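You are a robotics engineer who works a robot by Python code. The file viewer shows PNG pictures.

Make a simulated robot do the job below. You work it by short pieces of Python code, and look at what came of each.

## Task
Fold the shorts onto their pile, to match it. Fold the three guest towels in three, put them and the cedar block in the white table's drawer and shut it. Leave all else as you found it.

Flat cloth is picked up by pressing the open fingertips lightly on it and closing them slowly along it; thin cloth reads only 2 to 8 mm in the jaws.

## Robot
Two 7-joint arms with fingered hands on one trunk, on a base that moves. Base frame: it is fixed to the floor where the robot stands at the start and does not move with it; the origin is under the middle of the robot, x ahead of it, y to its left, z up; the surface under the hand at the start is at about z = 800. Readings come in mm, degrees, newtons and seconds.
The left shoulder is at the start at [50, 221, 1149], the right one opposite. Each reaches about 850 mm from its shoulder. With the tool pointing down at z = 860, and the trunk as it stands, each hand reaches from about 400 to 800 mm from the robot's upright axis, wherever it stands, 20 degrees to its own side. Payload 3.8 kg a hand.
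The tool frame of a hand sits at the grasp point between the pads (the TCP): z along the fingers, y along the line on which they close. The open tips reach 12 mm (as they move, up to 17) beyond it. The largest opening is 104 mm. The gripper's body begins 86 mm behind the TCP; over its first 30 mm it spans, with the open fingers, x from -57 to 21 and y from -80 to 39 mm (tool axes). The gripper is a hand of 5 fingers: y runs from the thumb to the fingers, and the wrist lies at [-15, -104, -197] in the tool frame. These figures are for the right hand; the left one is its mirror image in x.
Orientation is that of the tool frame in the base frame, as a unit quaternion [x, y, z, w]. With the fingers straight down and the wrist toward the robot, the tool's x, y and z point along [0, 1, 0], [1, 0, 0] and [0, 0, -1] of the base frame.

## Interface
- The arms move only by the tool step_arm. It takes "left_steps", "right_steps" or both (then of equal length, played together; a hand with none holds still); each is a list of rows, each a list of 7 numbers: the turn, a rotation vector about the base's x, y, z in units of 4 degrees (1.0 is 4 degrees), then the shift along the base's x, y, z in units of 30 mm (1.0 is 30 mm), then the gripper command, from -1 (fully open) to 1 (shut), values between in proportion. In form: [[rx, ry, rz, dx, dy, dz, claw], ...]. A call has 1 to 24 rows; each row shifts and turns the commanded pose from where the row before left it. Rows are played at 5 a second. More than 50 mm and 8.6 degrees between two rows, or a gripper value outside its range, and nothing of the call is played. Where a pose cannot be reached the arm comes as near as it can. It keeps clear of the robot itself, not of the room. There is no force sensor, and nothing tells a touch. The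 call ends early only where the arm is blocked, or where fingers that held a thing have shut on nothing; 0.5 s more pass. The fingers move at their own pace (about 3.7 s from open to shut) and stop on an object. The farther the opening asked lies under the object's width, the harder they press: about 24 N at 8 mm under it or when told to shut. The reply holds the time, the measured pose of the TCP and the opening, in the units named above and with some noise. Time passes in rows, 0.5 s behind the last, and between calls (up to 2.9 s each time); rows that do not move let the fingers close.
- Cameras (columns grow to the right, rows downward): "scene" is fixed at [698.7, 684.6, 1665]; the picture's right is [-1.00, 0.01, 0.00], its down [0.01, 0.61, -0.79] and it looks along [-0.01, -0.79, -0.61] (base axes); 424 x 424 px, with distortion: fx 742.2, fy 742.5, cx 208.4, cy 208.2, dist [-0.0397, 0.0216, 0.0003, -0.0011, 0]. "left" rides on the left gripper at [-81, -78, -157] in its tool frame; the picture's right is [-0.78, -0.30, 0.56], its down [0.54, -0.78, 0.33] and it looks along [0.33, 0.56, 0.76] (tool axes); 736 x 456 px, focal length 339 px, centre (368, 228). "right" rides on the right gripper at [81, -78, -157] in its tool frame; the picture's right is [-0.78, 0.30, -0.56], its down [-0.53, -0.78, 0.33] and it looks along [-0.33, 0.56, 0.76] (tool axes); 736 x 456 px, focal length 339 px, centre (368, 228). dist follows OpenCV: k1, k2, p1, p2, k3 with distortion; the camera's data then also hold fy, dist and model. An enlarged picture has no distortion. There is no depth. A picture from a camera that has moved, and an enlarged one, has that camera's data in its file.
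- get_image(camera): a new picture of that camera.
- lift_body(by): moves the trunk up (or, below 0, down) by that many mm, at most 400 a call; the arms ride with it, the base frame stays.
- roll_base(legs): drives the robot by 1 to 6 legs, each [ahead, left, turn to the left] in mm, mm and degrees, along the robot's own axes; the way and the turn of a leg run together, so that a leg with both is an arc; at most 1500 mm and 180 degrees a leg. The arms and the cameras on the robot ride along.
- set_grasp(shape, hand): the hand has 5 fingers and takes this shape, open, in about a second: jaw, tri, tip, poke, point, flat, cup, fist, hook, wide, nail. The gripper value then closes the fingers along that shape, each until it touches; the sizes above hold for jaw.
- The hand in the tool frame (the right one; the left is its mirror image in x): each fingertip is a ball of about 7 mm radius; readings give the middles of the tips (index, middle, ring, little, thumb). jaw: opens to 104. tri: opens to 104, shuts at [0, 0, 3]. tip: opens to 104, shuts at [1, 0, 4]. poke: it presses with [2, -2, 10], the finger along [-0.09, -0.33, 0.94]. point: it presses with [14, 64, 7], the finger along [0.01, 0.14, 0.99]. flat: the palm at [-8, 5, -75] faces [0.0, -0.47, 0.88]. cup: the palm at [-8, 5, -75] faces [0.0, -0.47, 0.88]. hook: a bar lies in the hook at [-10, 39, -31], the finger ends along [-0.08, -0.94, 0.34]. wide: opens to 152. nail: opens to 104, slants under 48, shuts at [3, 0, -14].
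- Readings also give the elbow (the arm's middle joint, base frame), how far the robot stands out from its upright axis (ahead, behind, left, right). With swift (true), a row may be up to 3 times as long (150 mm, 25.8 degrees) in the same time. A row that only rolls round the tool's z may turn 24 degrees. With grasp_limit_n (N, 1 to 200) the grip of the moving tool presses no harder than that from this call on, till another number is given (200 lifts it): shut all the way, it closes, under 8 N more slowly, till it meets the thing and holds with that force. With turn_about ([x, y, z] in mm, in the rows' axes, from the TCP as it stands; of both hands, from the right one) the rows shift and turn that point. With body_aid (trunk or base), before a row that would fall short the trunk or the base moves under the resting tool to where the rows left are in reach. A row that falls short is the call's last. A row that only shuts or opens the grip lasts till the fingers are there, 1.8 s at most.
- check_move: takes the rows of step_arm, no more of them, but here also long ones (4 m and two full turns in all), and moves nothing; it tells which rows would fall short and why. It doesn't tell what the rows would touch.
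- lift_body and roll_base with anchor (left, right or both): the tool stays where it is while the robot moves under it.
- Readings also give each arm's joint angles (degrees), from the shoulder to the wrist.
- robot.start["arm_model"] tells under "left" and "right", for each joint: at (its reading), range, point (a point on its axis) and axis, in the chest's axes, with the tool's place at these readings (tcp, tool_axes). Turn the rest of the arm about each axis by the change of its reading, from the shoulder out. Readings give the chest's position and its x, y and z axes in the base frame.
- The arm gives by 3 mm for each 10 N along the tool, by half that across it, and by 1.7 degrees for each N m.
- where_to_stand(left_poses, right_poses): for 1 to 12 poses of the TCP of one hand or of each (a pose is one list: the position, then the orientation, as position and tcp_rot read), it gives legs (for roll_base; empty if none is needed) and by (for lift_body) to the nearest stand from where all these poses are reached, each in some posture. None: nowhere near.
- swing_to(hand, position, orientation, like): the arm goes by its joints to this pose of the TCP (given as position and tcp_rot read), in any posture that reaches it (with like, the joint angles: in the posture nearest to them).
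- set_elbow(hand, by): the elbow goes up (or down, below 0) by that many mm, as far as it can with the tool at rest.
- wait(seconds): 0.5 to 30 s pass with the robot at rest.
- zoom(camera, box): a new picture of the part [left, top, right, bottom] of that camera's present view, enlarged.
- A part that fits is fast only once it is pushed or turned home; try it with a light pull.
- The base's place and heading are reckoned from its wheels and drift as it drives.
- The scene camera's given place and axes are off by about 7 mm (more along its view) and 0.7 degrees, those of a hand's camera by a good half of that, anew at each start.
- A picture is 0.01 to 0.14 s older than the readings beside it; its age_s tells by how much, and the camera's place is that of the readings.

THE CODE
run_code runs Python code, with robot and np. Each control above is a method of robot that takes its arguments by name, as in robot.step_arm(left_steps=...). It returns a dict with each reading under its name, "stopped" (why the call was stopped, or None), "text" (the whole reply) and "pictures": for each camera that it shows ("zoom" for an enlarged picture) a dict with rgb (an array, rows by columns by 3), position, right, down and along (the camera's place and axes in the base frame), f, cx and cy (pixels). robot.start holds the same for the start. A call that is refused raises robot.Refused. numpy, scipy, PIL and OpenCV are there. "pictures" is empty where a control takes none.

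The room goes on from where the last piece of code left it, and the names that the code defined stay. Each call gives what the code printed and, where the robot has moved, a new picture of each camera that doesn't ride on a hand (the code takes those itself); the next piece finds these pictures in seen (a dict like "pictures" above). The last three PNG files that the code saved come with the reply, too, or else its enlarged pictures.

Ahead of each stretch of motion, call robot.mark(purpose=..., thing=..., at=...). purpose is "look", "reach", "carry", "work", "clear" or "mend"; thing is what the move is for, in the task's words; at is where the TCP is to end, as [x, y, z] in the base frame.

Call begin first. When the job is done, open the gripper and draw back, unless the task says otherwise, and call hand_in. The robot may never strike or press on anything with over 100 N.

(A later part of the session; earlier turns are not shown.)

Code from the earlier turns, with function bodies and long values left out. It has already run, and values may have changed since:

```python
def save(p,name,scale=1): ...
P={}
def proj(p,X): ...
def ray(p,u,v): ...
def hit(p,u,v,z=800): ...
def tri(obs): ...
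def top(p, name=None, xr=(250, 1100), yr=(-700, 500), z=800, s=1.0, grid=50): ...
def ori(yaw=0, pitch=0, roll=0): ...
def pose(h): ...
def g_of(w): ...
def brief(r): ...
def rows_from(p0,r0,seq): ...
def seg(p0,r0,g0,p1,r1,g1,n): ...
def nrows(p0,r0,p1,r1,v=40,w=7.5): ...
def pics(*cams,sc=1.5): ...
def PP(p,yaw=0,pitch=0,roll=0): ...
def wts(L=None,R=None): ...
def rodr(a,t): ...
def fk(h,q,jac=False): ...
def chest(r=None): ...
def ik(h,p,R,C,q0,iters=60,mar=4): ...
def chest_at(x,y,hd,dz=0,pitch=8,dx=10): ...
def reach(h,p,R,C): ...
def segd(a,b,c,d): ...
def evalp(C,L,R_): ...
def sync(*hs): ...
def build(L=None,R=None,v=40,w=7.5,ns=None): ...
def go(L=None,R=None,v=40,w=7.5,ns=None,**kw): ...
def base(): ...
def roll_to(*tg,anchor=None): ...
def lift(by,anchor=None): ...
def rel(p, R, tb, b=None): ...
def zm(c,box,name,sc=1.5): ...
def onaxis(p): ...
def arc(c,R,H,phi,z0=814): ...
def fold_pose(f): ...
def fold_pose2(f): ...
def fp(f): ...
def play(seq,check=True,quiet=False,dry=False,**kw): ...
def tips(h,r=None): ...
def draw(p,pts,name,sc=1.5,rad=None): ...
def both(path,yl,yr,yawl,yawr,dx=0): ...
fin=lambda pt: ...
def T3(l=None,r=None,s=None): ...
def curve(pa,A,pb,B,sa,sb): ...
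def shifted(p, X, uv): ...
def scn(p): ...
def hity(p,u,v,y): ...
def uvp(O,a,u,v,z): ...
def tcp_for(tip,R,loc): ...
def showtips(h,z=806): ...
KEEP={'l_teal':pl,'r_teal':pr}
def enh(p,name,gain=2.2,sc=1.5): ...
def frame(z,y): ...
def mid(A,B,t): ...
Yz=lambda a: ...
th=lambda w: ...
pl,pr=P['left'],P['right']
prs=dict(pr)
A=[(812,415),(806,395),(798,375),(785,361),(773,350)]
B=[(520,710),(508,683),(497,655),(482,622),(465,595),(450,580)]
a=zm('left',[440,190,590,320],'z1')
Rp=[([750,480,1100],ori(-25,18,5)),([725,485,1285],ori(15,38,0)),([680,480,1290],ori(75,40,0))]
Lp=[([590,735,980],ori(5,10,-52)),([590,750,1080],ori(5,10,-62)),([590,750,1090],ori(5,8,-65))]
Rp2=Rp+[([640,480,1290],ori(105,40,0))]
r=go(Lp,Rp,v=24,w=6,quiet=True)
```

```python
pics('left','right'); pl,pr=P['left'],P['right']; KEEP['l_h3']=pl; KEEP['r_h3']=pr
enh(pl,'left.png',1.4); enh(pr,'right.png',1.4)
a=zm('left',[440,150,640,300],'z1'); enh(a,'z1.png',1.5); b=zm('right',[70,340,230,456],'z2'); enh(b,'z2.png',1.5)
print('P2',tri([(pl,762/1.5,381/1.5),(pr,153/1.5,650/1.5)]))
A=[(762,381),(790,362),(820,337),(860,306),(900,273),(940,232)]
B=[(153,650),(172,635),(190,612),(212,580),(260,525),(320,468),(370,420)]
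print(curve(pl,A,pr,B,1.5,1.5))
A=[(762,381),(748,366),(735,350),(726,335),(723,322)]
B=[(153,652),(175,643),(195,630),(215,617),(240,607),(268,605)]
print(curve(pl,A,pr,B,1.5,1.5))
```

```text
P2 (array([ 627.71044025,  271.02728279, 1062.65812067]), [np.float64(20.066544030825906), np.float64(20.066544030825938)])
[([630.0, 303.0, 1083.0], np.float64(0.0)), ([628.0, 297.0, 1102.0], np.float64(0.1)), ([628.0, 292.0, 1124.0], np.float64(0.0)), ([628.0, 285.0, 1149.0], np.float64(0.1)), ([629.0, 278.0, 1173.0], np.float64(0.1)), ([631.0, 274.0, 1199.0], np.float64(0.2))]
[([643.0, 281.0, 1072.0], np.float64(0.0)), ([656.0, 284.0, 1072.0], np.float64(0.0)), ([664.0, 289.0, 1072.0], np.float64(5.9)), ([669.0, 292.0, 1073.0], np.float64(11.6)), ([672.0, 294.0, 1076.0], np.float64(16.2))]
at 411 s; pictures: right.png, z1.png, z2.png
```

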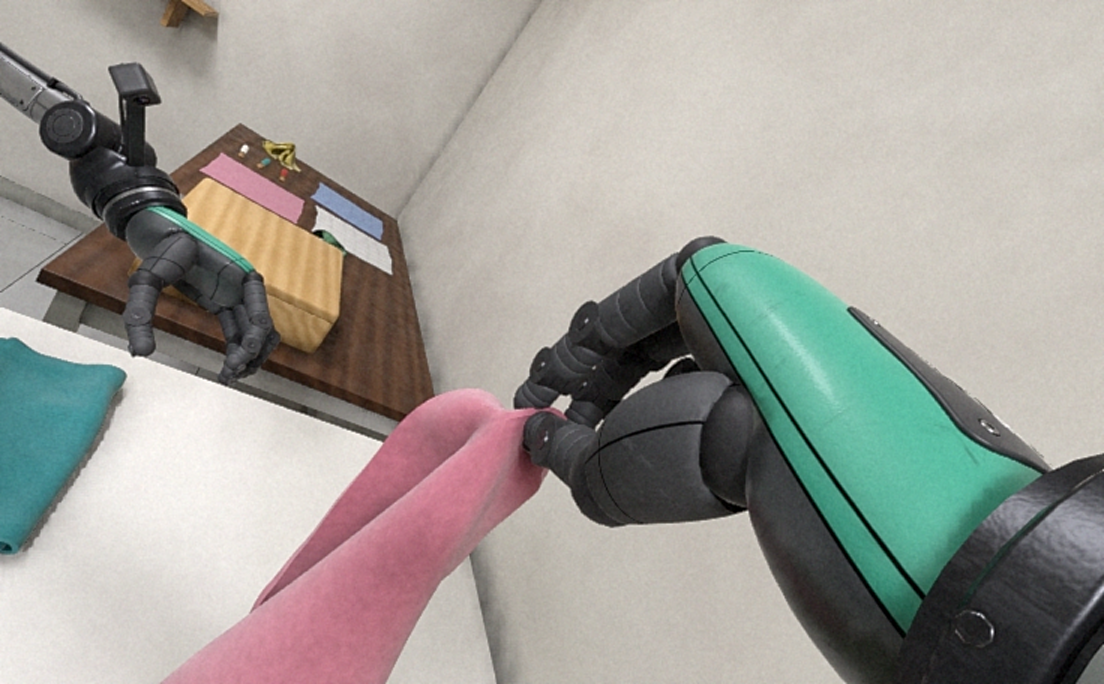

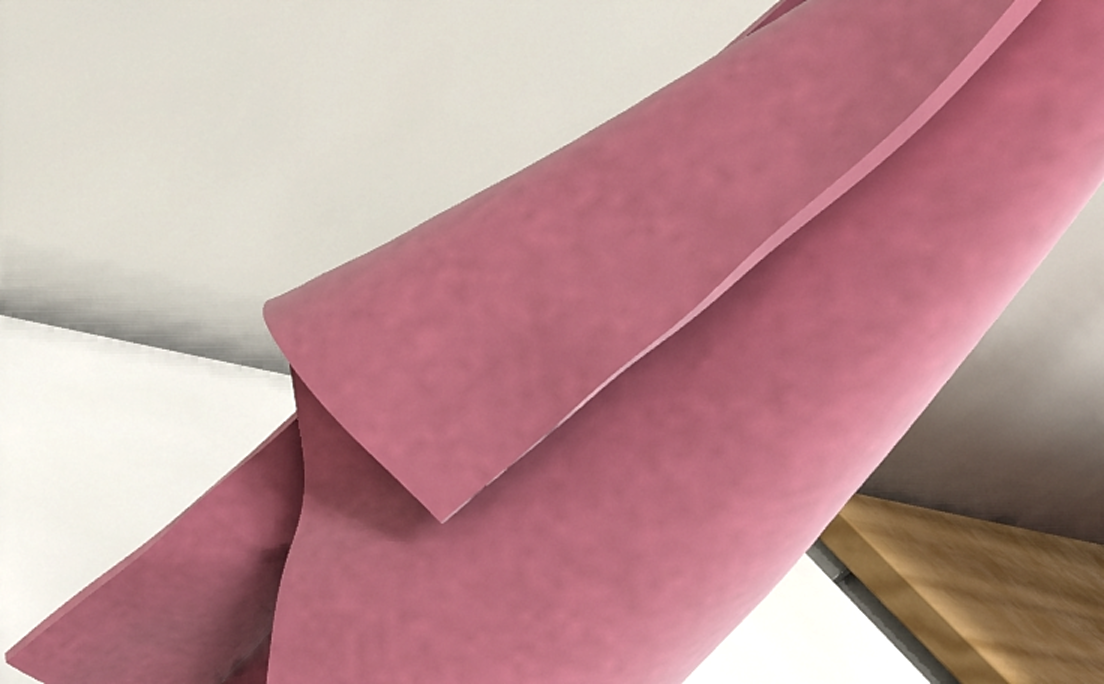

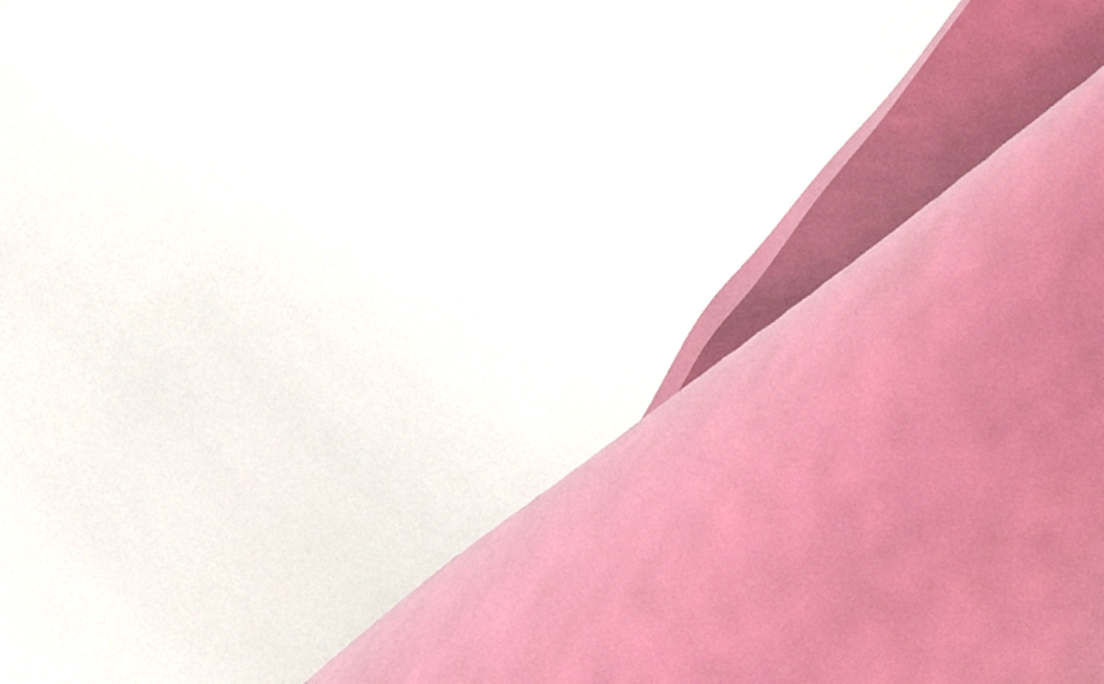

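```python
pics('scene','left','right'); pl,pr=P['left'],P['right']; KEEP['l_h3']=pl; KEEP['r_h3']=pr
enh(pl,'left.png',1.4); enh(pr,'right.png',1.4)
```

```text
at 412 s; pictures: scene.png, left.png, right.png
```

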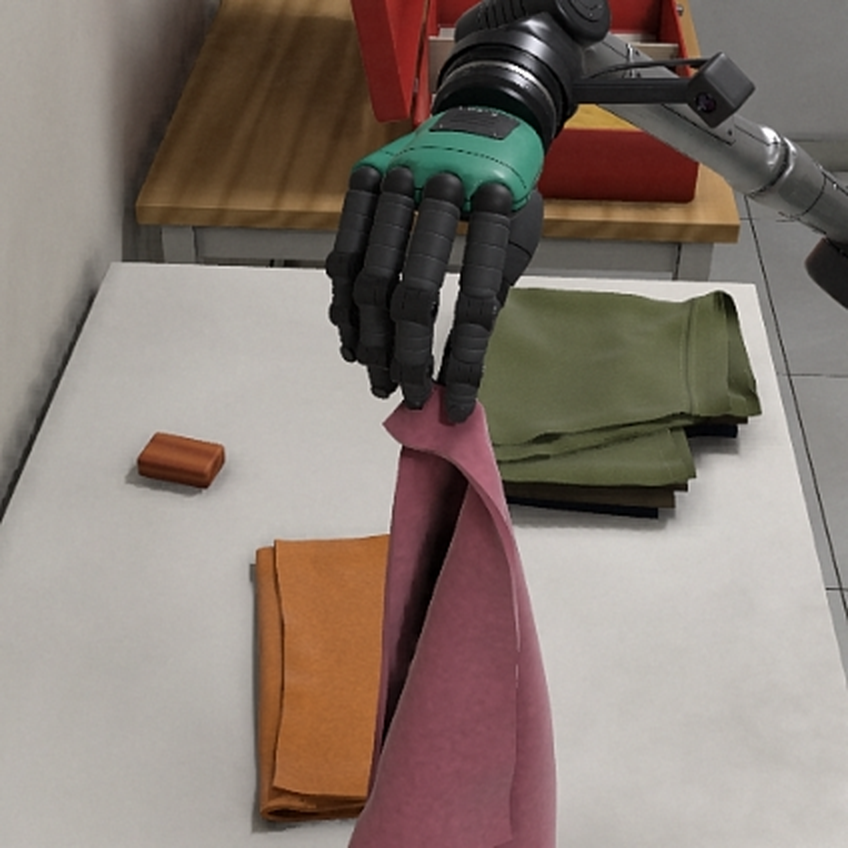

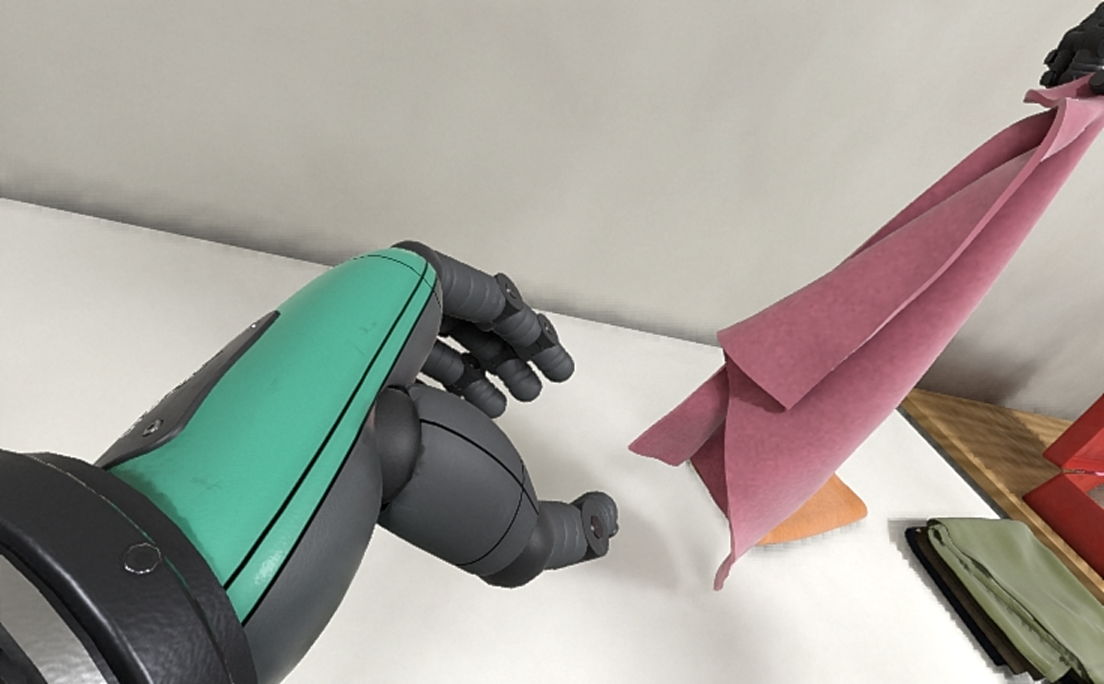

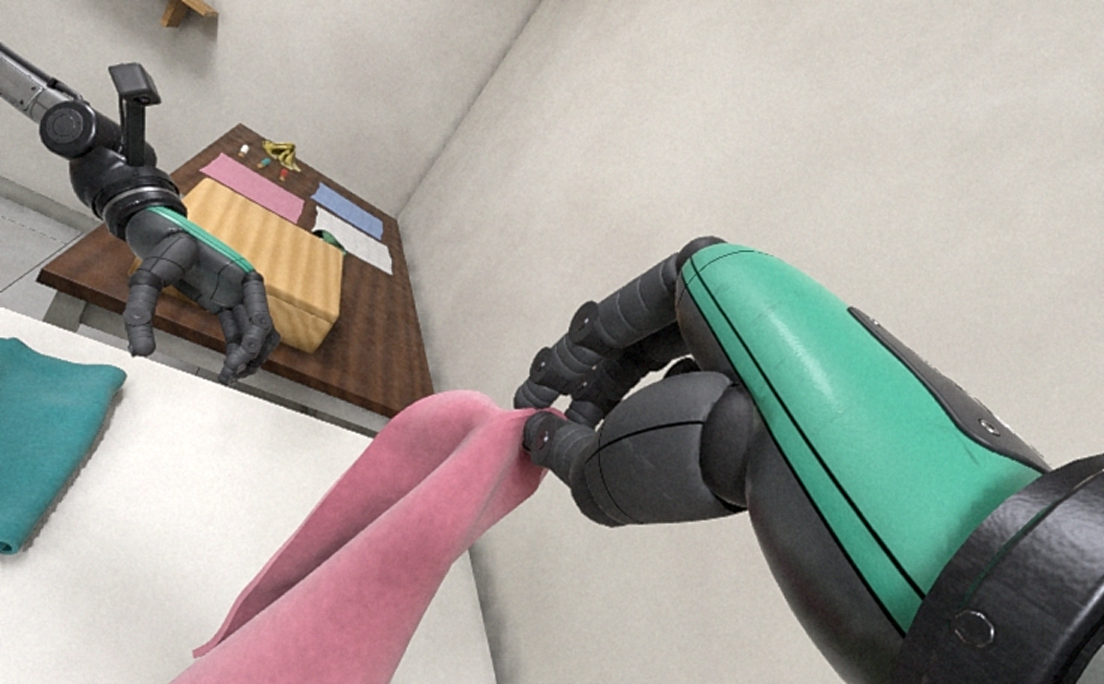

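```python
print('P2',tri([(pl,787/1.5,409/1.5),(pr,194/1.5,656/1.5)]))
A=[(787,409),(820,380),(860,342),(900,305),(940,272)]
B=[(194,656),(212,640),(228,615),(245,590),(290,530),(340,472),(380,430)]
print(curve(pl,A,pr,B,1.5,1.5))
old=dict(P); pics('left','right')
for h in ['left','right']: print(h,np.abs(np.asarray(P[h]['rgb']).astype(int)-np.asarray(old[h]['rgb'])).max(2).__gt__(40).sum())
a=zm('left',[440,170,640,320],'z1'); enh(a,'z1.png',1.5); b=zm('right',[90,340,250,456],'z2'); enh(b,'z2.png',1.2)
```

```text
P2 (array([ 628.28448773,  258.10199608, 1062.54541117]), [np.float64(0.4183164466960091), np.float64(0.4183164466960925)])
[([628.0, 259.0, 1063.0], np.float64(0.0)), ([629.0, 255.0, 1092.0], np.float64(0.0)), ([628.0, 255.0, 1126.0], np.float64(0.1)), ([628.0, 255.0, 1157.0], np.float64(0.0)), ([627.0, 251.0, 1182.0], np.float64(0.1))]
left 0
right 0
at 412 s; pictures: right.png, z1.png, z2.png
```

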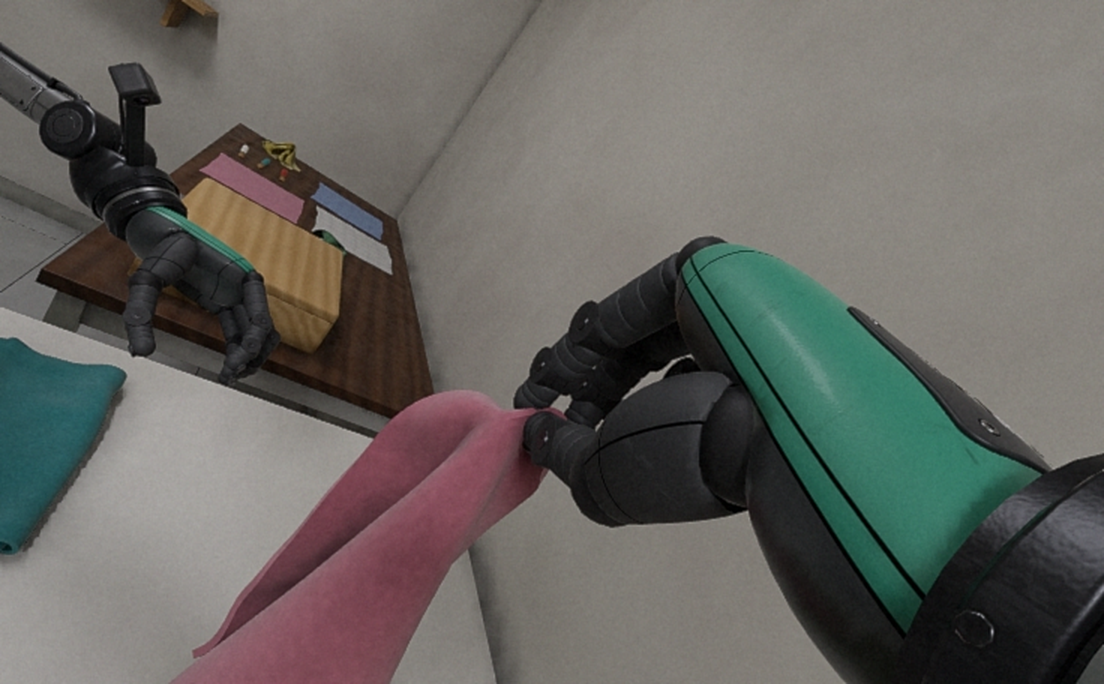

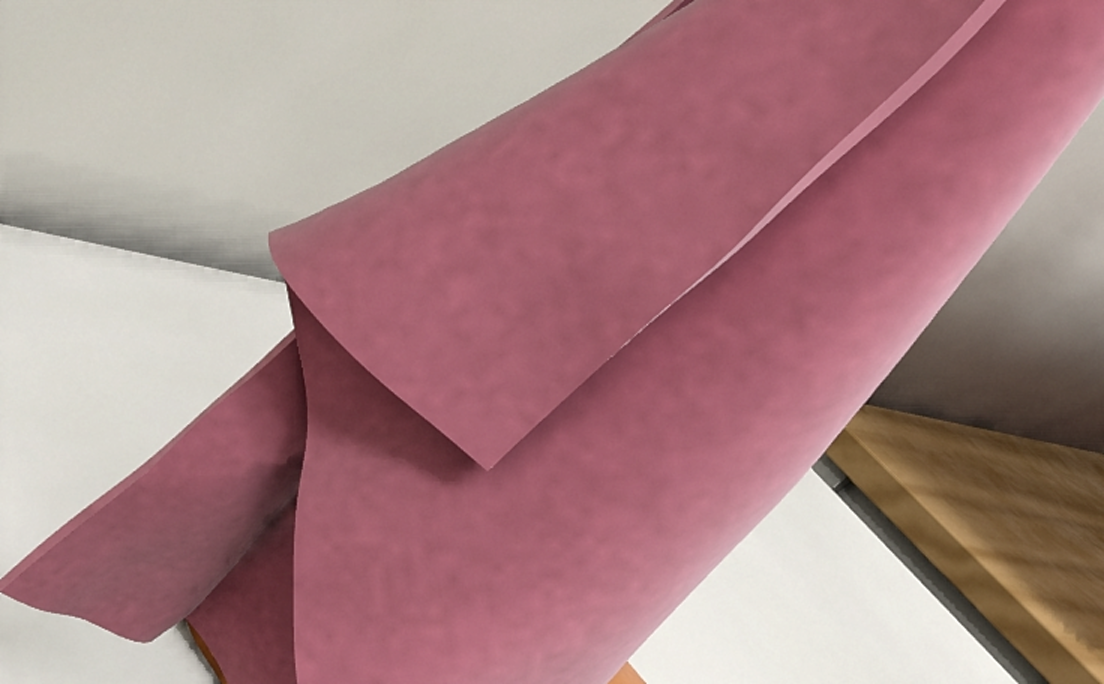

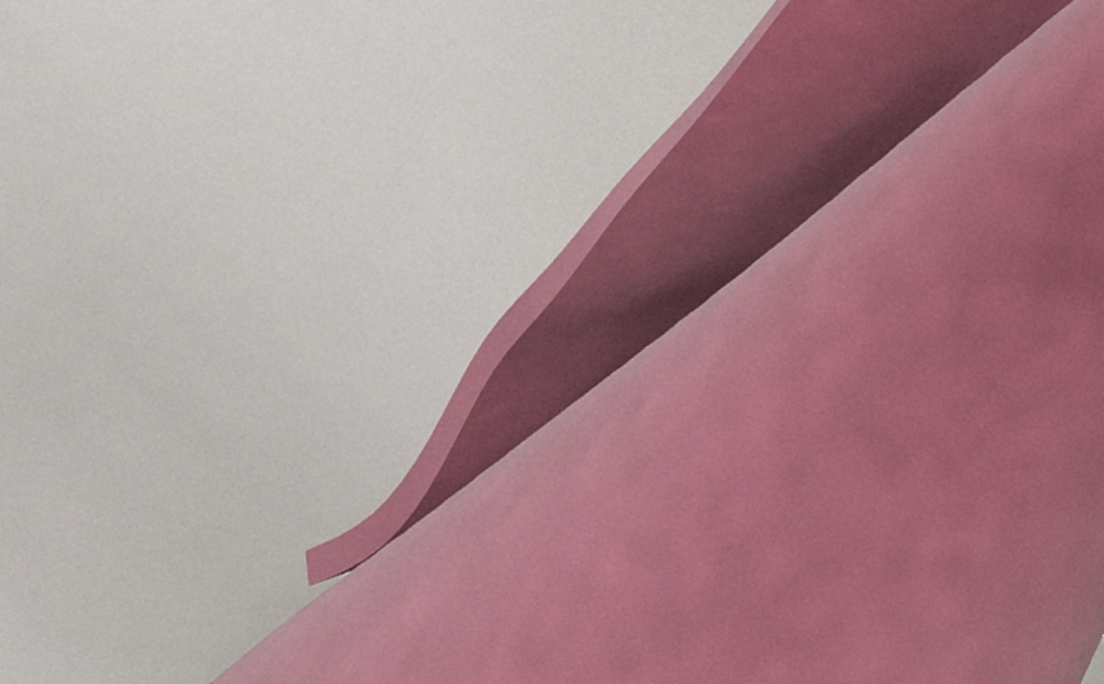

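```python
robot.mark(purpose='reach',thing='pink guest towel',at=[570,370,965])
HS=ori(52,0,-70)
r=go([([560,440,1030],ori(30,4,-68)),([555,375,965],HS,g_of(44))],[([665,205,1200],ori(75,40)),([660,258,1140],ori(75,40))],v=[16,12])
if r: pics('left','right'); enh(P['left'],'left.png',1.4); enh(P['right'],'right.png',1.4)
```

```text
CHECK n=14 ['left hand would fall short: row 4, 5, 6, 7, 8, 9, 10, 11, 12, 13, 14 (row 4: joint 4 at its end (1 is at the shoulder); short by 6.0 mm and 2.0 degrees; the last pose is in reach with the trunk moved by 50.0 mm; with body_aid the robot looks for a place from which the rows are in reach)']
at 412 s; pictures: scene
```

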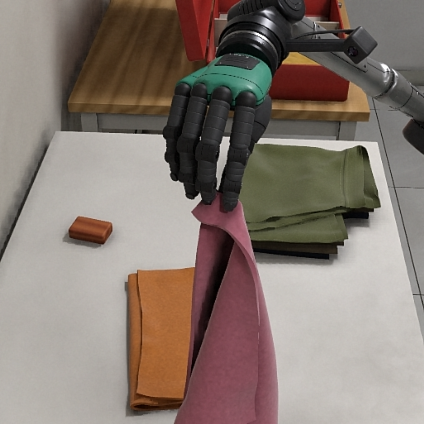

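```python
HS=ori(42,0,-68)
r=go([([600,450,1030],ori(22,4,-66)),([610,385,965],HS,g_of(44))],[([715,205,1205],ori(70,40)),([712,258,1140],ori(66,40))],v=[16,12])
if r: pics('left','right'); enh(P['left'],'left.png',1.4); enh(P['right'],'right.png',1.4)
```

```text
left [609.6 386.7 965. ] ypr [ 41.9   0.1 -67.9] w 45.3 q [41, 51, -48, 140, -3, -69, 138] el [269, 744, 938]
right [ 711.5  258.1 1140.2] ypr [66.3 40.   0. ] w 2.0 q [104, 50, -74, 88, 133, -41, -40] el [384, -114, 1121]
t 415.6 base [96.9, 307.1, 1.7] chest [124.5, 305.9, 1110.1] trunk [-184.0, 272.0] out [670.0, 370.0, 500.0, 500.0] stopped: None
err {'left': [-0.4, 1.7, 0.0], 'right': [-0.5, 0.1, 0.2]}
at 417 s; pictures: scene, left.png, right.png
```

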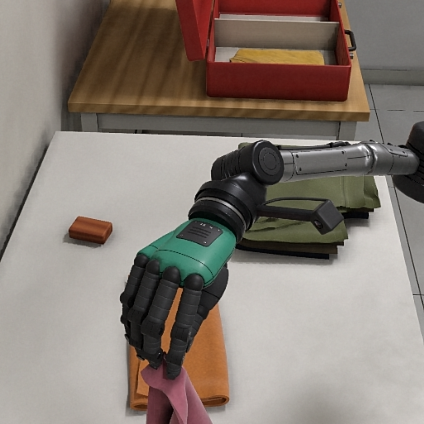

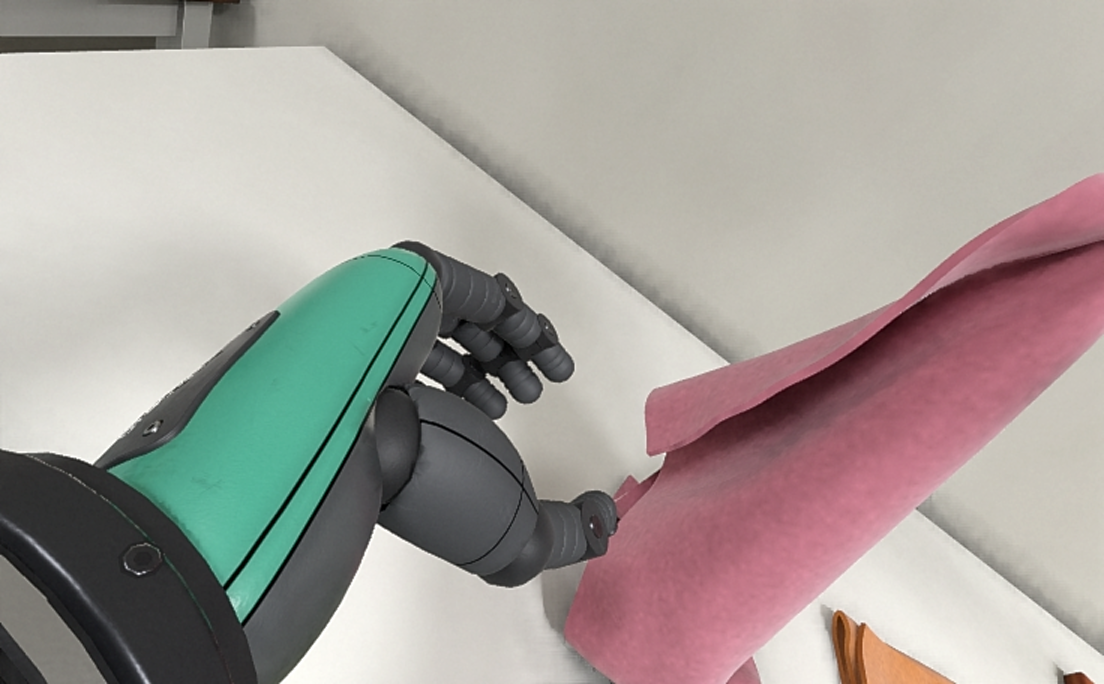

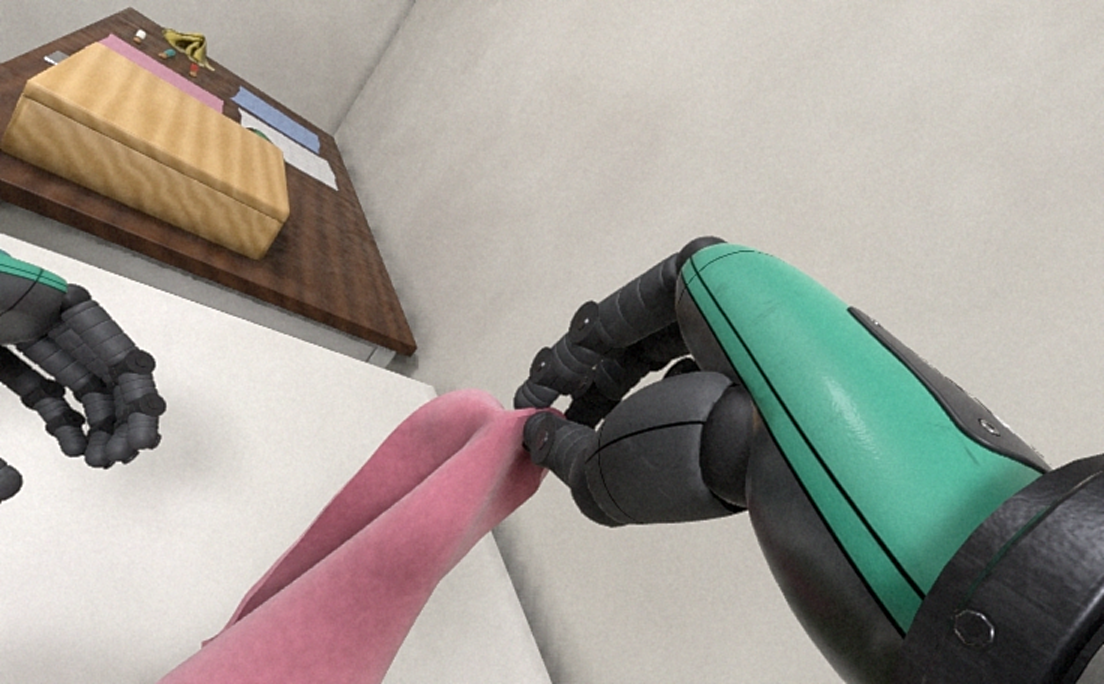

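```python
pics('left','right'); pl,pr=P['left'],P['right']; KEEP['l_h4']=pl; KEEP['r_h4']=pr
a=zm('left',[400,220,560,340],'z1'); enh(a,'z1.png',1.5); b=zm('right',[100,350,240,456],'z2'); enh(b,'z2.png',1.3)
print('P2',tri([(pl,647/1.5,455/1.5),(pr,203/1.5,642/1.5)]))
A=[(647,455),(680,446),(720,424),(760,402),(820,368),(880,328)]
B=[(203,642),(228,622),(245,595),(275,562),(320,510),(380,445)]
print(curve(pl,A,pr,B,1.5,1.5))
```

```text
P2 (array([685.76327828, 323.17860494, 917.61451007]), [np.float64(0.896734942686237), np.float64(0.8967349426860705)])
[([686.0, 324.0, 918.0], np.float64(0.1)), ([685.0, 317.0, 938.0], np.float64(0.1)), ([683.0, 314.0, 965.0], np.float64(0.0)), ([683.0, 311.0, 989.0], np.float64(0.1)), ([682.0, 308.0, 1020.0], np.float64(0.1)), ([683.0, 306.0, 1048.0], np.float64(0.1))]
at 418 s; pictures: right.png, z1.png, z2.png
```

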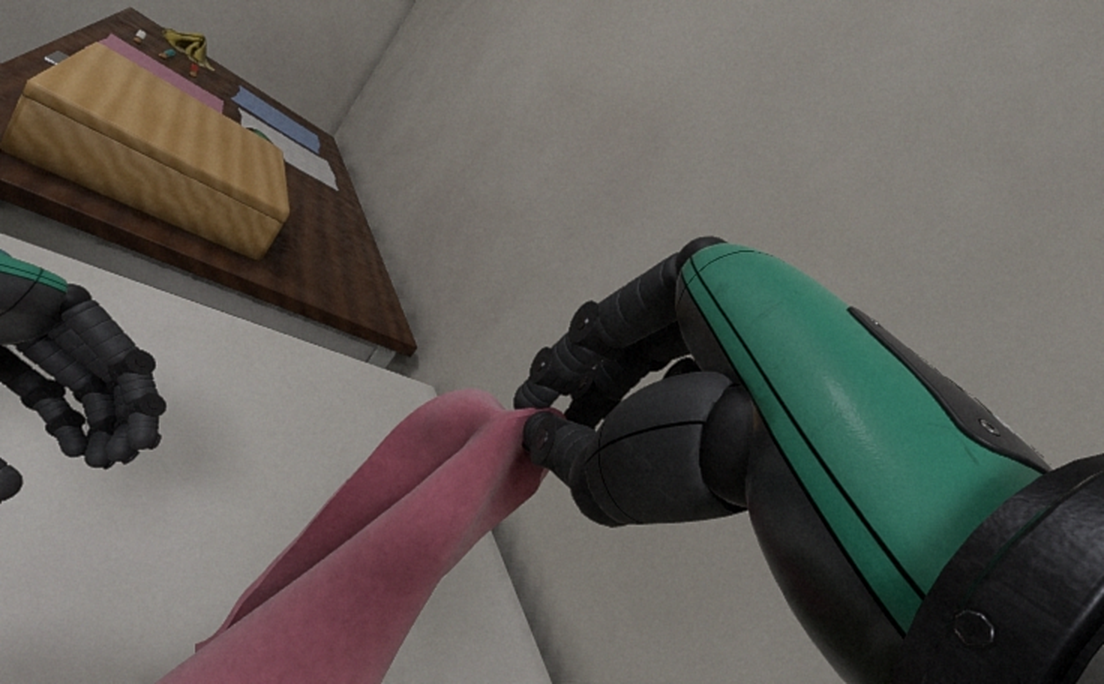

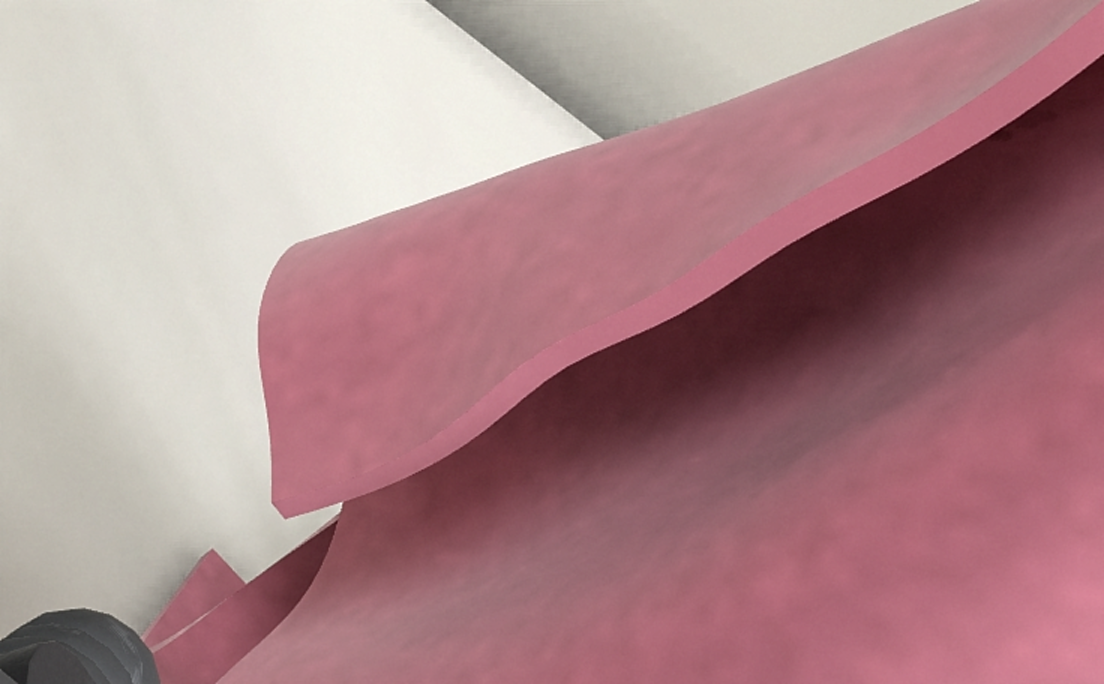

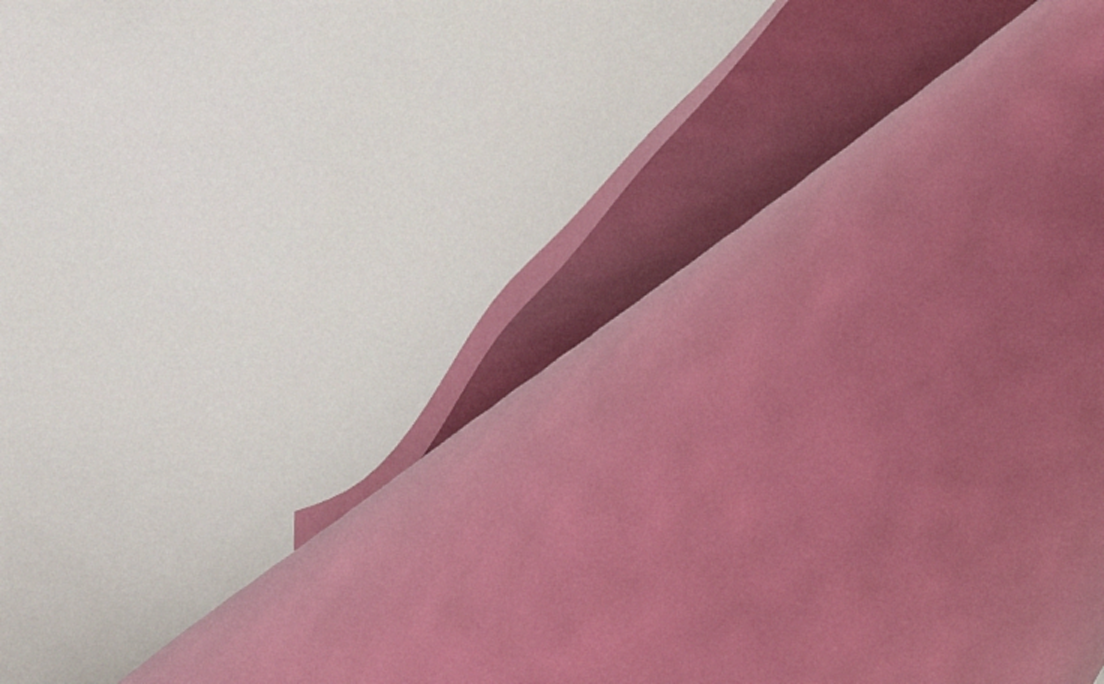

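```python
print(hit(pl,646/1.5,410/1.5,920).round(0))
robot.mark(purpose='reach',thing='pink guest towel',at=[703,318,938])
HS=ori(54,0,-68)
r=go([([655,336,945],ori(48,0,-68),g_of(40)),([703,318,938],HS,g_of(38))],None,v=[14,10])
if r: pics('left','right'); enh(P['left'],'left.png',1.4); enh(P['right'],'right.png',1.4); a=zm('left',[320,220,480,380],'z1'); enh(a,'z1.png',1.5)
```

```text
[717. 332. 920.]
left [702.7 319.4 938.6] ypr [ 54.2   0.1 -68. ] w 39.4 q [51, 23, -57, 113, -18, -79, 139] el [345, 623, 897]
right [ 711.4  258.2 1140.1] ypr [66.3 40.   0. ] w 2.0 q [104, 50, -74, 88, 133, -41, -40] el [384, -114, 1120]
t 420.2 base [96.9, 307.1, 1.7] chest [125.0, 305.8, 1108.6] trunk [-184.0, 272.0] out [670.0, 370.0, 380.0, 500.0] stopped: None
err {'left': [-0.3, 1.4, 0.6]}
at 420 s; pictures: scene, left.png, right.png, z1.png
```

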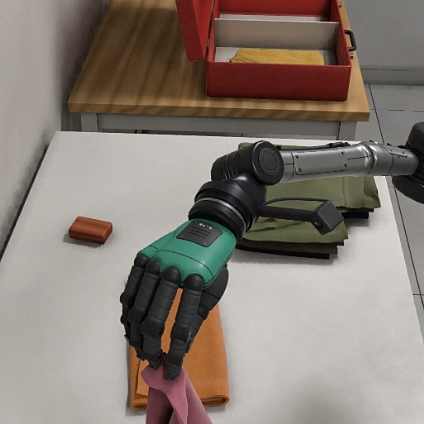

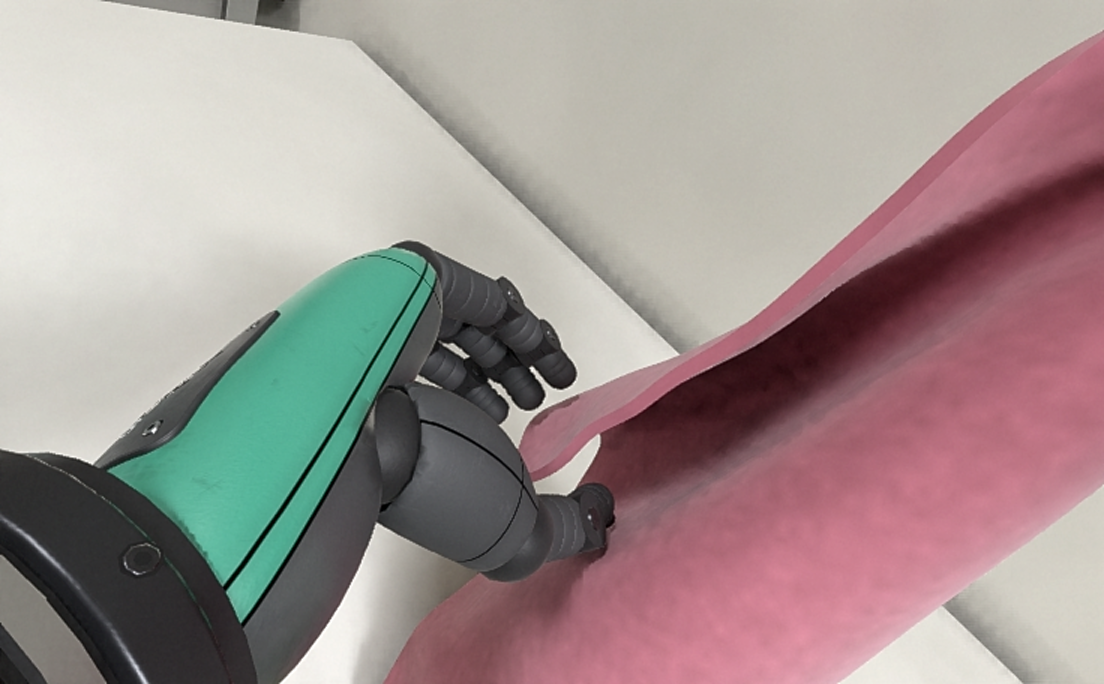

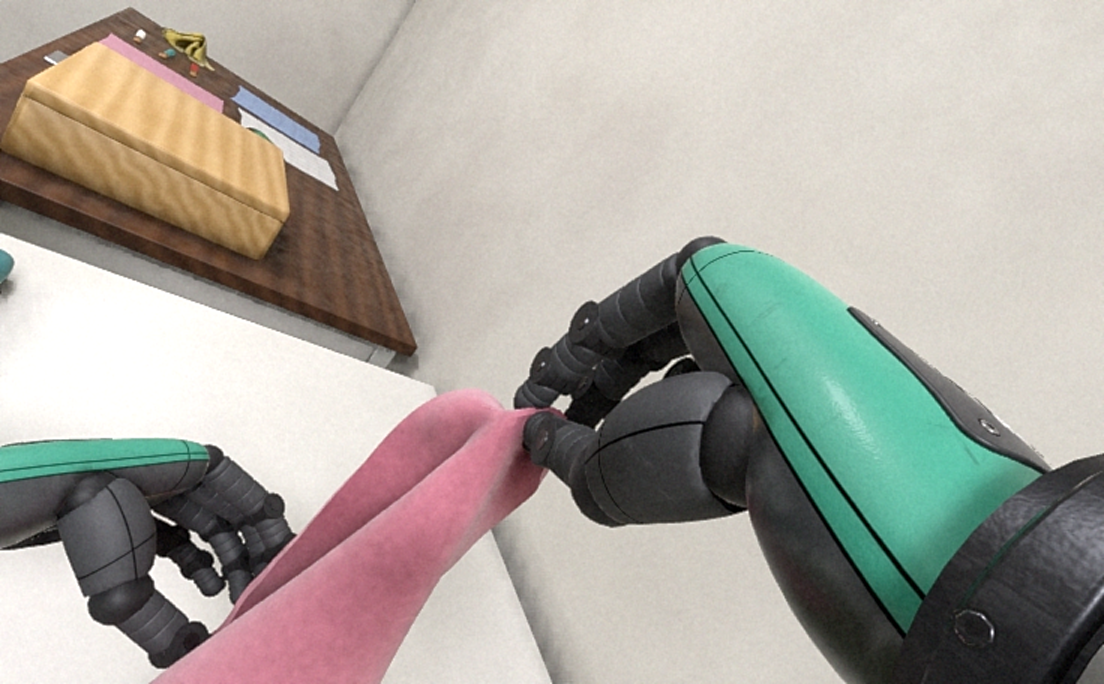

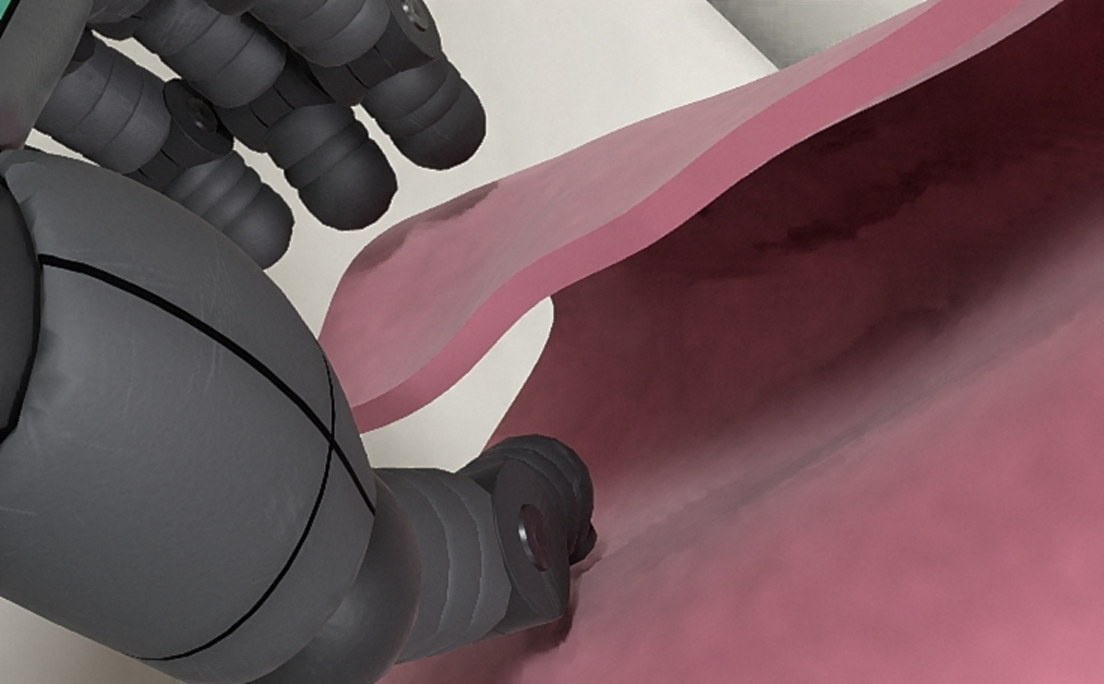

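```python
r=go([([706,318,937],None,1.0),(None,None,1.0)],None,ns=[8,2])
pics('left','right'); enh(P['left'],'left.png',1.4); enh(P['right'],'right.png',1.4)
```

```text
left [705.7 319.7 937.4] ypr [ 54.2   0.1 -68. ] w 7.5 q [51, 23, -58, 112, -17, -78, 140] el [347, 624, 900]
right [ 711.2  258.4 1140.2] ypr [66.3 40.   0. ] w 2.0 q [104, 50, -74, 88, 133, -41, -40] el [384, -114, 1121]
t 423.7 base [96.9, 307.1, 1.7] chest [124.4, 305.9, 1109.6] trunk [-184.0, 272.0] out [660.0, 370.0, 380.0, 500.0] stopped: None
err {'left': [-0.3, 1.7, 0.4]}
at 424 s; pictures: scene, left.png, right.png
```

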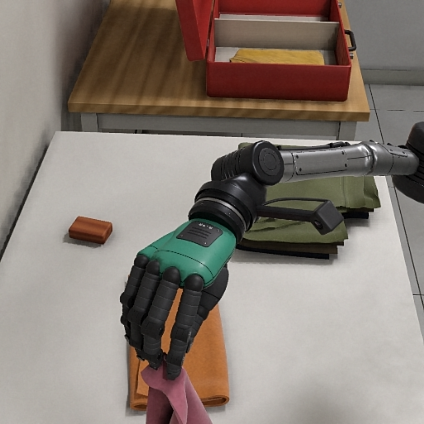

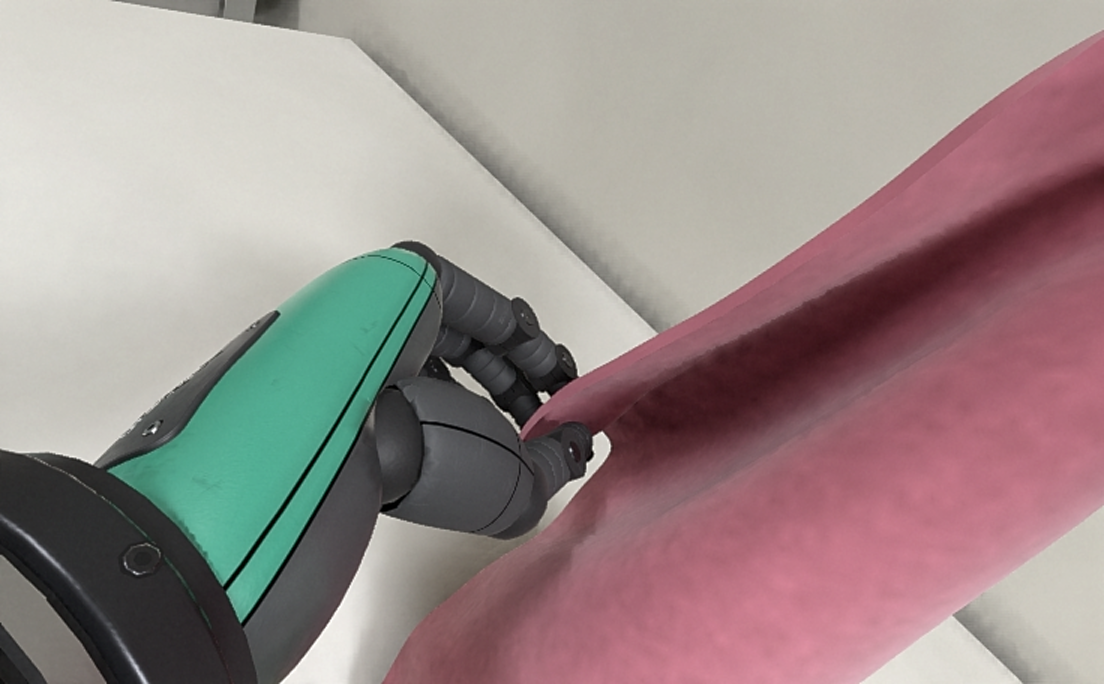

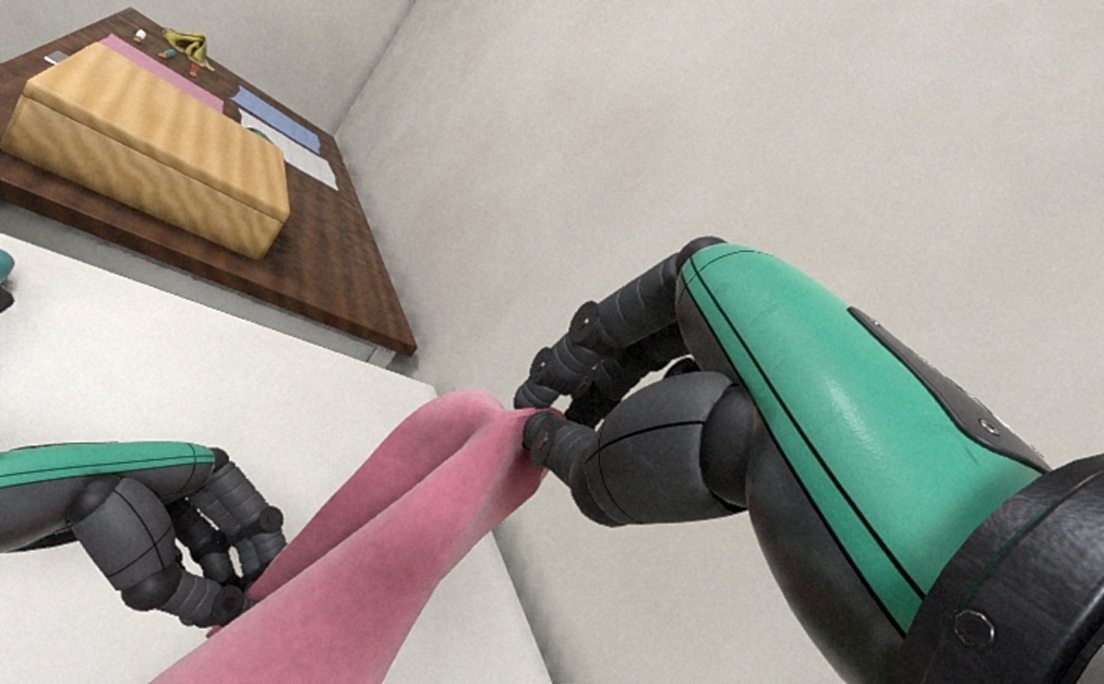

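```python
robot.mark(purpose='work',thing='pink guest towel',at=[600,417,1228])
L=[([690,360,975],ori(40,4,-56)),([665,405,1050],ori(20,10,-38)),([635,418,1140],ori(2,18,-20)),([600,417,1228],ori(-10,24,-8))]
R=[([700,240,1150],ori(56,38)),([672,218,1165],ori(42,34)),([638,200,1185],ori(26,30)),([600,195,1210],ori(12,26))]
print([round(np.linalg.norm(np.array(a[0])-b[0])) for a,b in zip(L,R)])
r=go(L,R,v=18,w=6)
if r: pics('left','right'); enh(P['left'],'left.png',1.4); enh(P['right'],'right.png',1.4)
```

```text
[212, 220, 223, 223]
left [ 599.1  418.1 1228.4] ypr [-10.3  24.1  -7.9] w 6.3 q [102, 42, -41, 115, 64, -94, 50] el [382, 715, 1128]
right [ 598.8  195.5 1210.5] ypr [12.2 26.1 -0.2] w 1.9 q [148, 58, -95, 122, 78, -71, 60] el [300, -141, 1234]
t 428.7 base [96.9, 307.1, 1.7] chest [124.1, 305.9, 1109.5] trunk [-184.0, 272.0] out [550.0, 370.0, 480.0, 520.0] stopped: None
err {'left': [-0.9, 1.1, 0.4], 'right': [-1.2, 0.5, 0.5]}
at 430 s; pictures: scene, left.png, right.png
```

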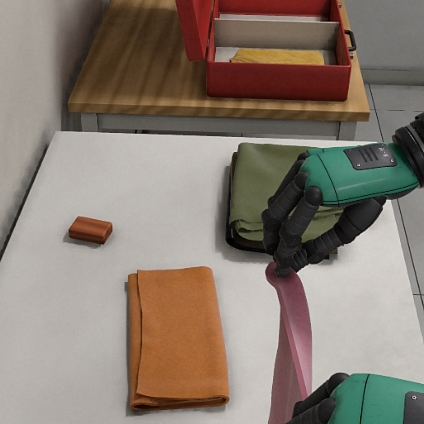

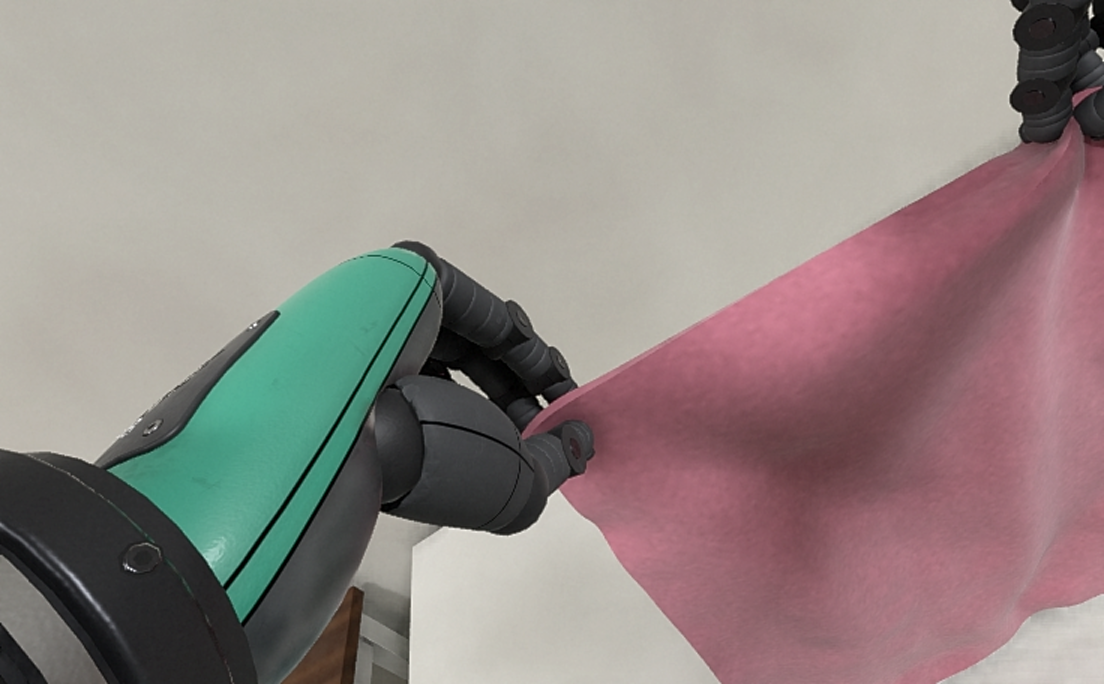

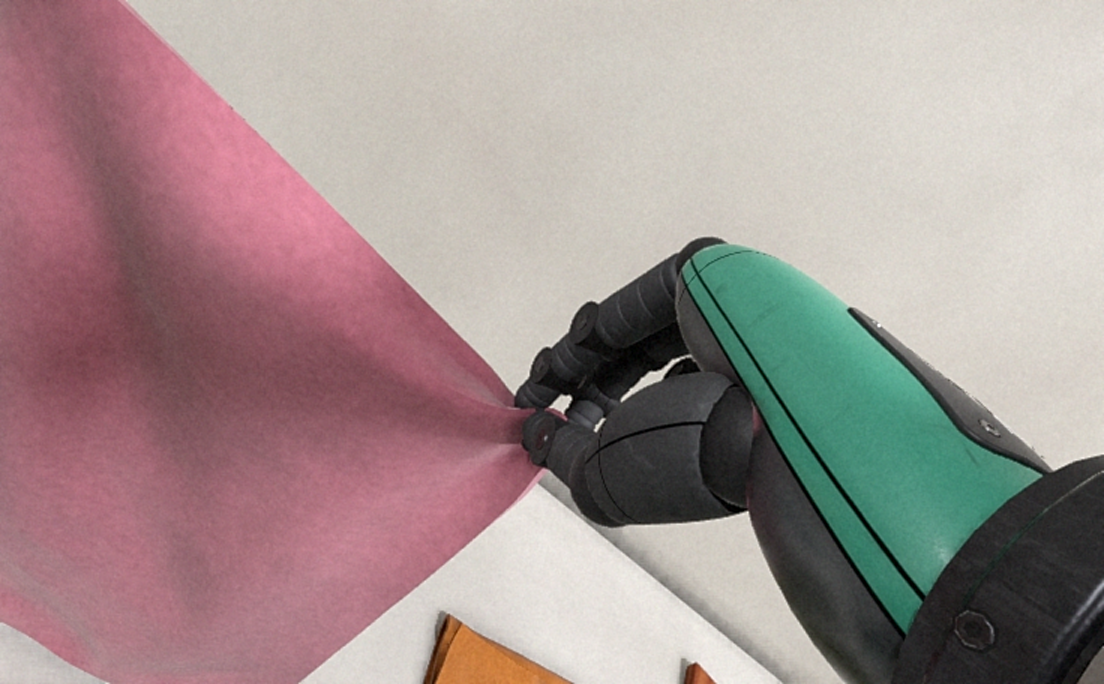

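```python
robot.mark(purpose='carry',thing='pink guest towel',at=[400,417,1222])
roll_to((0,305,1.7))
path=[(402,1222,15),(432,1185,15),(482,1150,12),(542,1105,5),(600,1048,-4)]
L=[([x,417,z],ori(-10,pt,-8)) for x,z,pt in path]; R=[([x-4,195,z-17],ori(12,pt)) for x,z,pt in path]
print(go(L,R,v=[16,14,18,20,20],dry=True))
```

```text
left [ 503.7  417.7 1227.5] ypr [-10.2  24.   -8. ] w 6.3 q [102, 42, -41, 115, 64, -94, 50] el [285, 715, 1127]
right [ 503.5  195.2 1210. ] ypr [12.3 26.  -0.3] w 1.9 q [148, 58, -95, 122, 78, -71, 60] el [205, -142, 1234]
t 432.4 base [1.6, 307.6, 1.6] chest [28.5, 305.1, 1109.6] trunk [-184.0, 272.0] out [550.0, 380.0, 480.0, 520.0] stopped: None
CHECK n=24 ['every row is in reach']
True
at 433 s; pictures: scene
```

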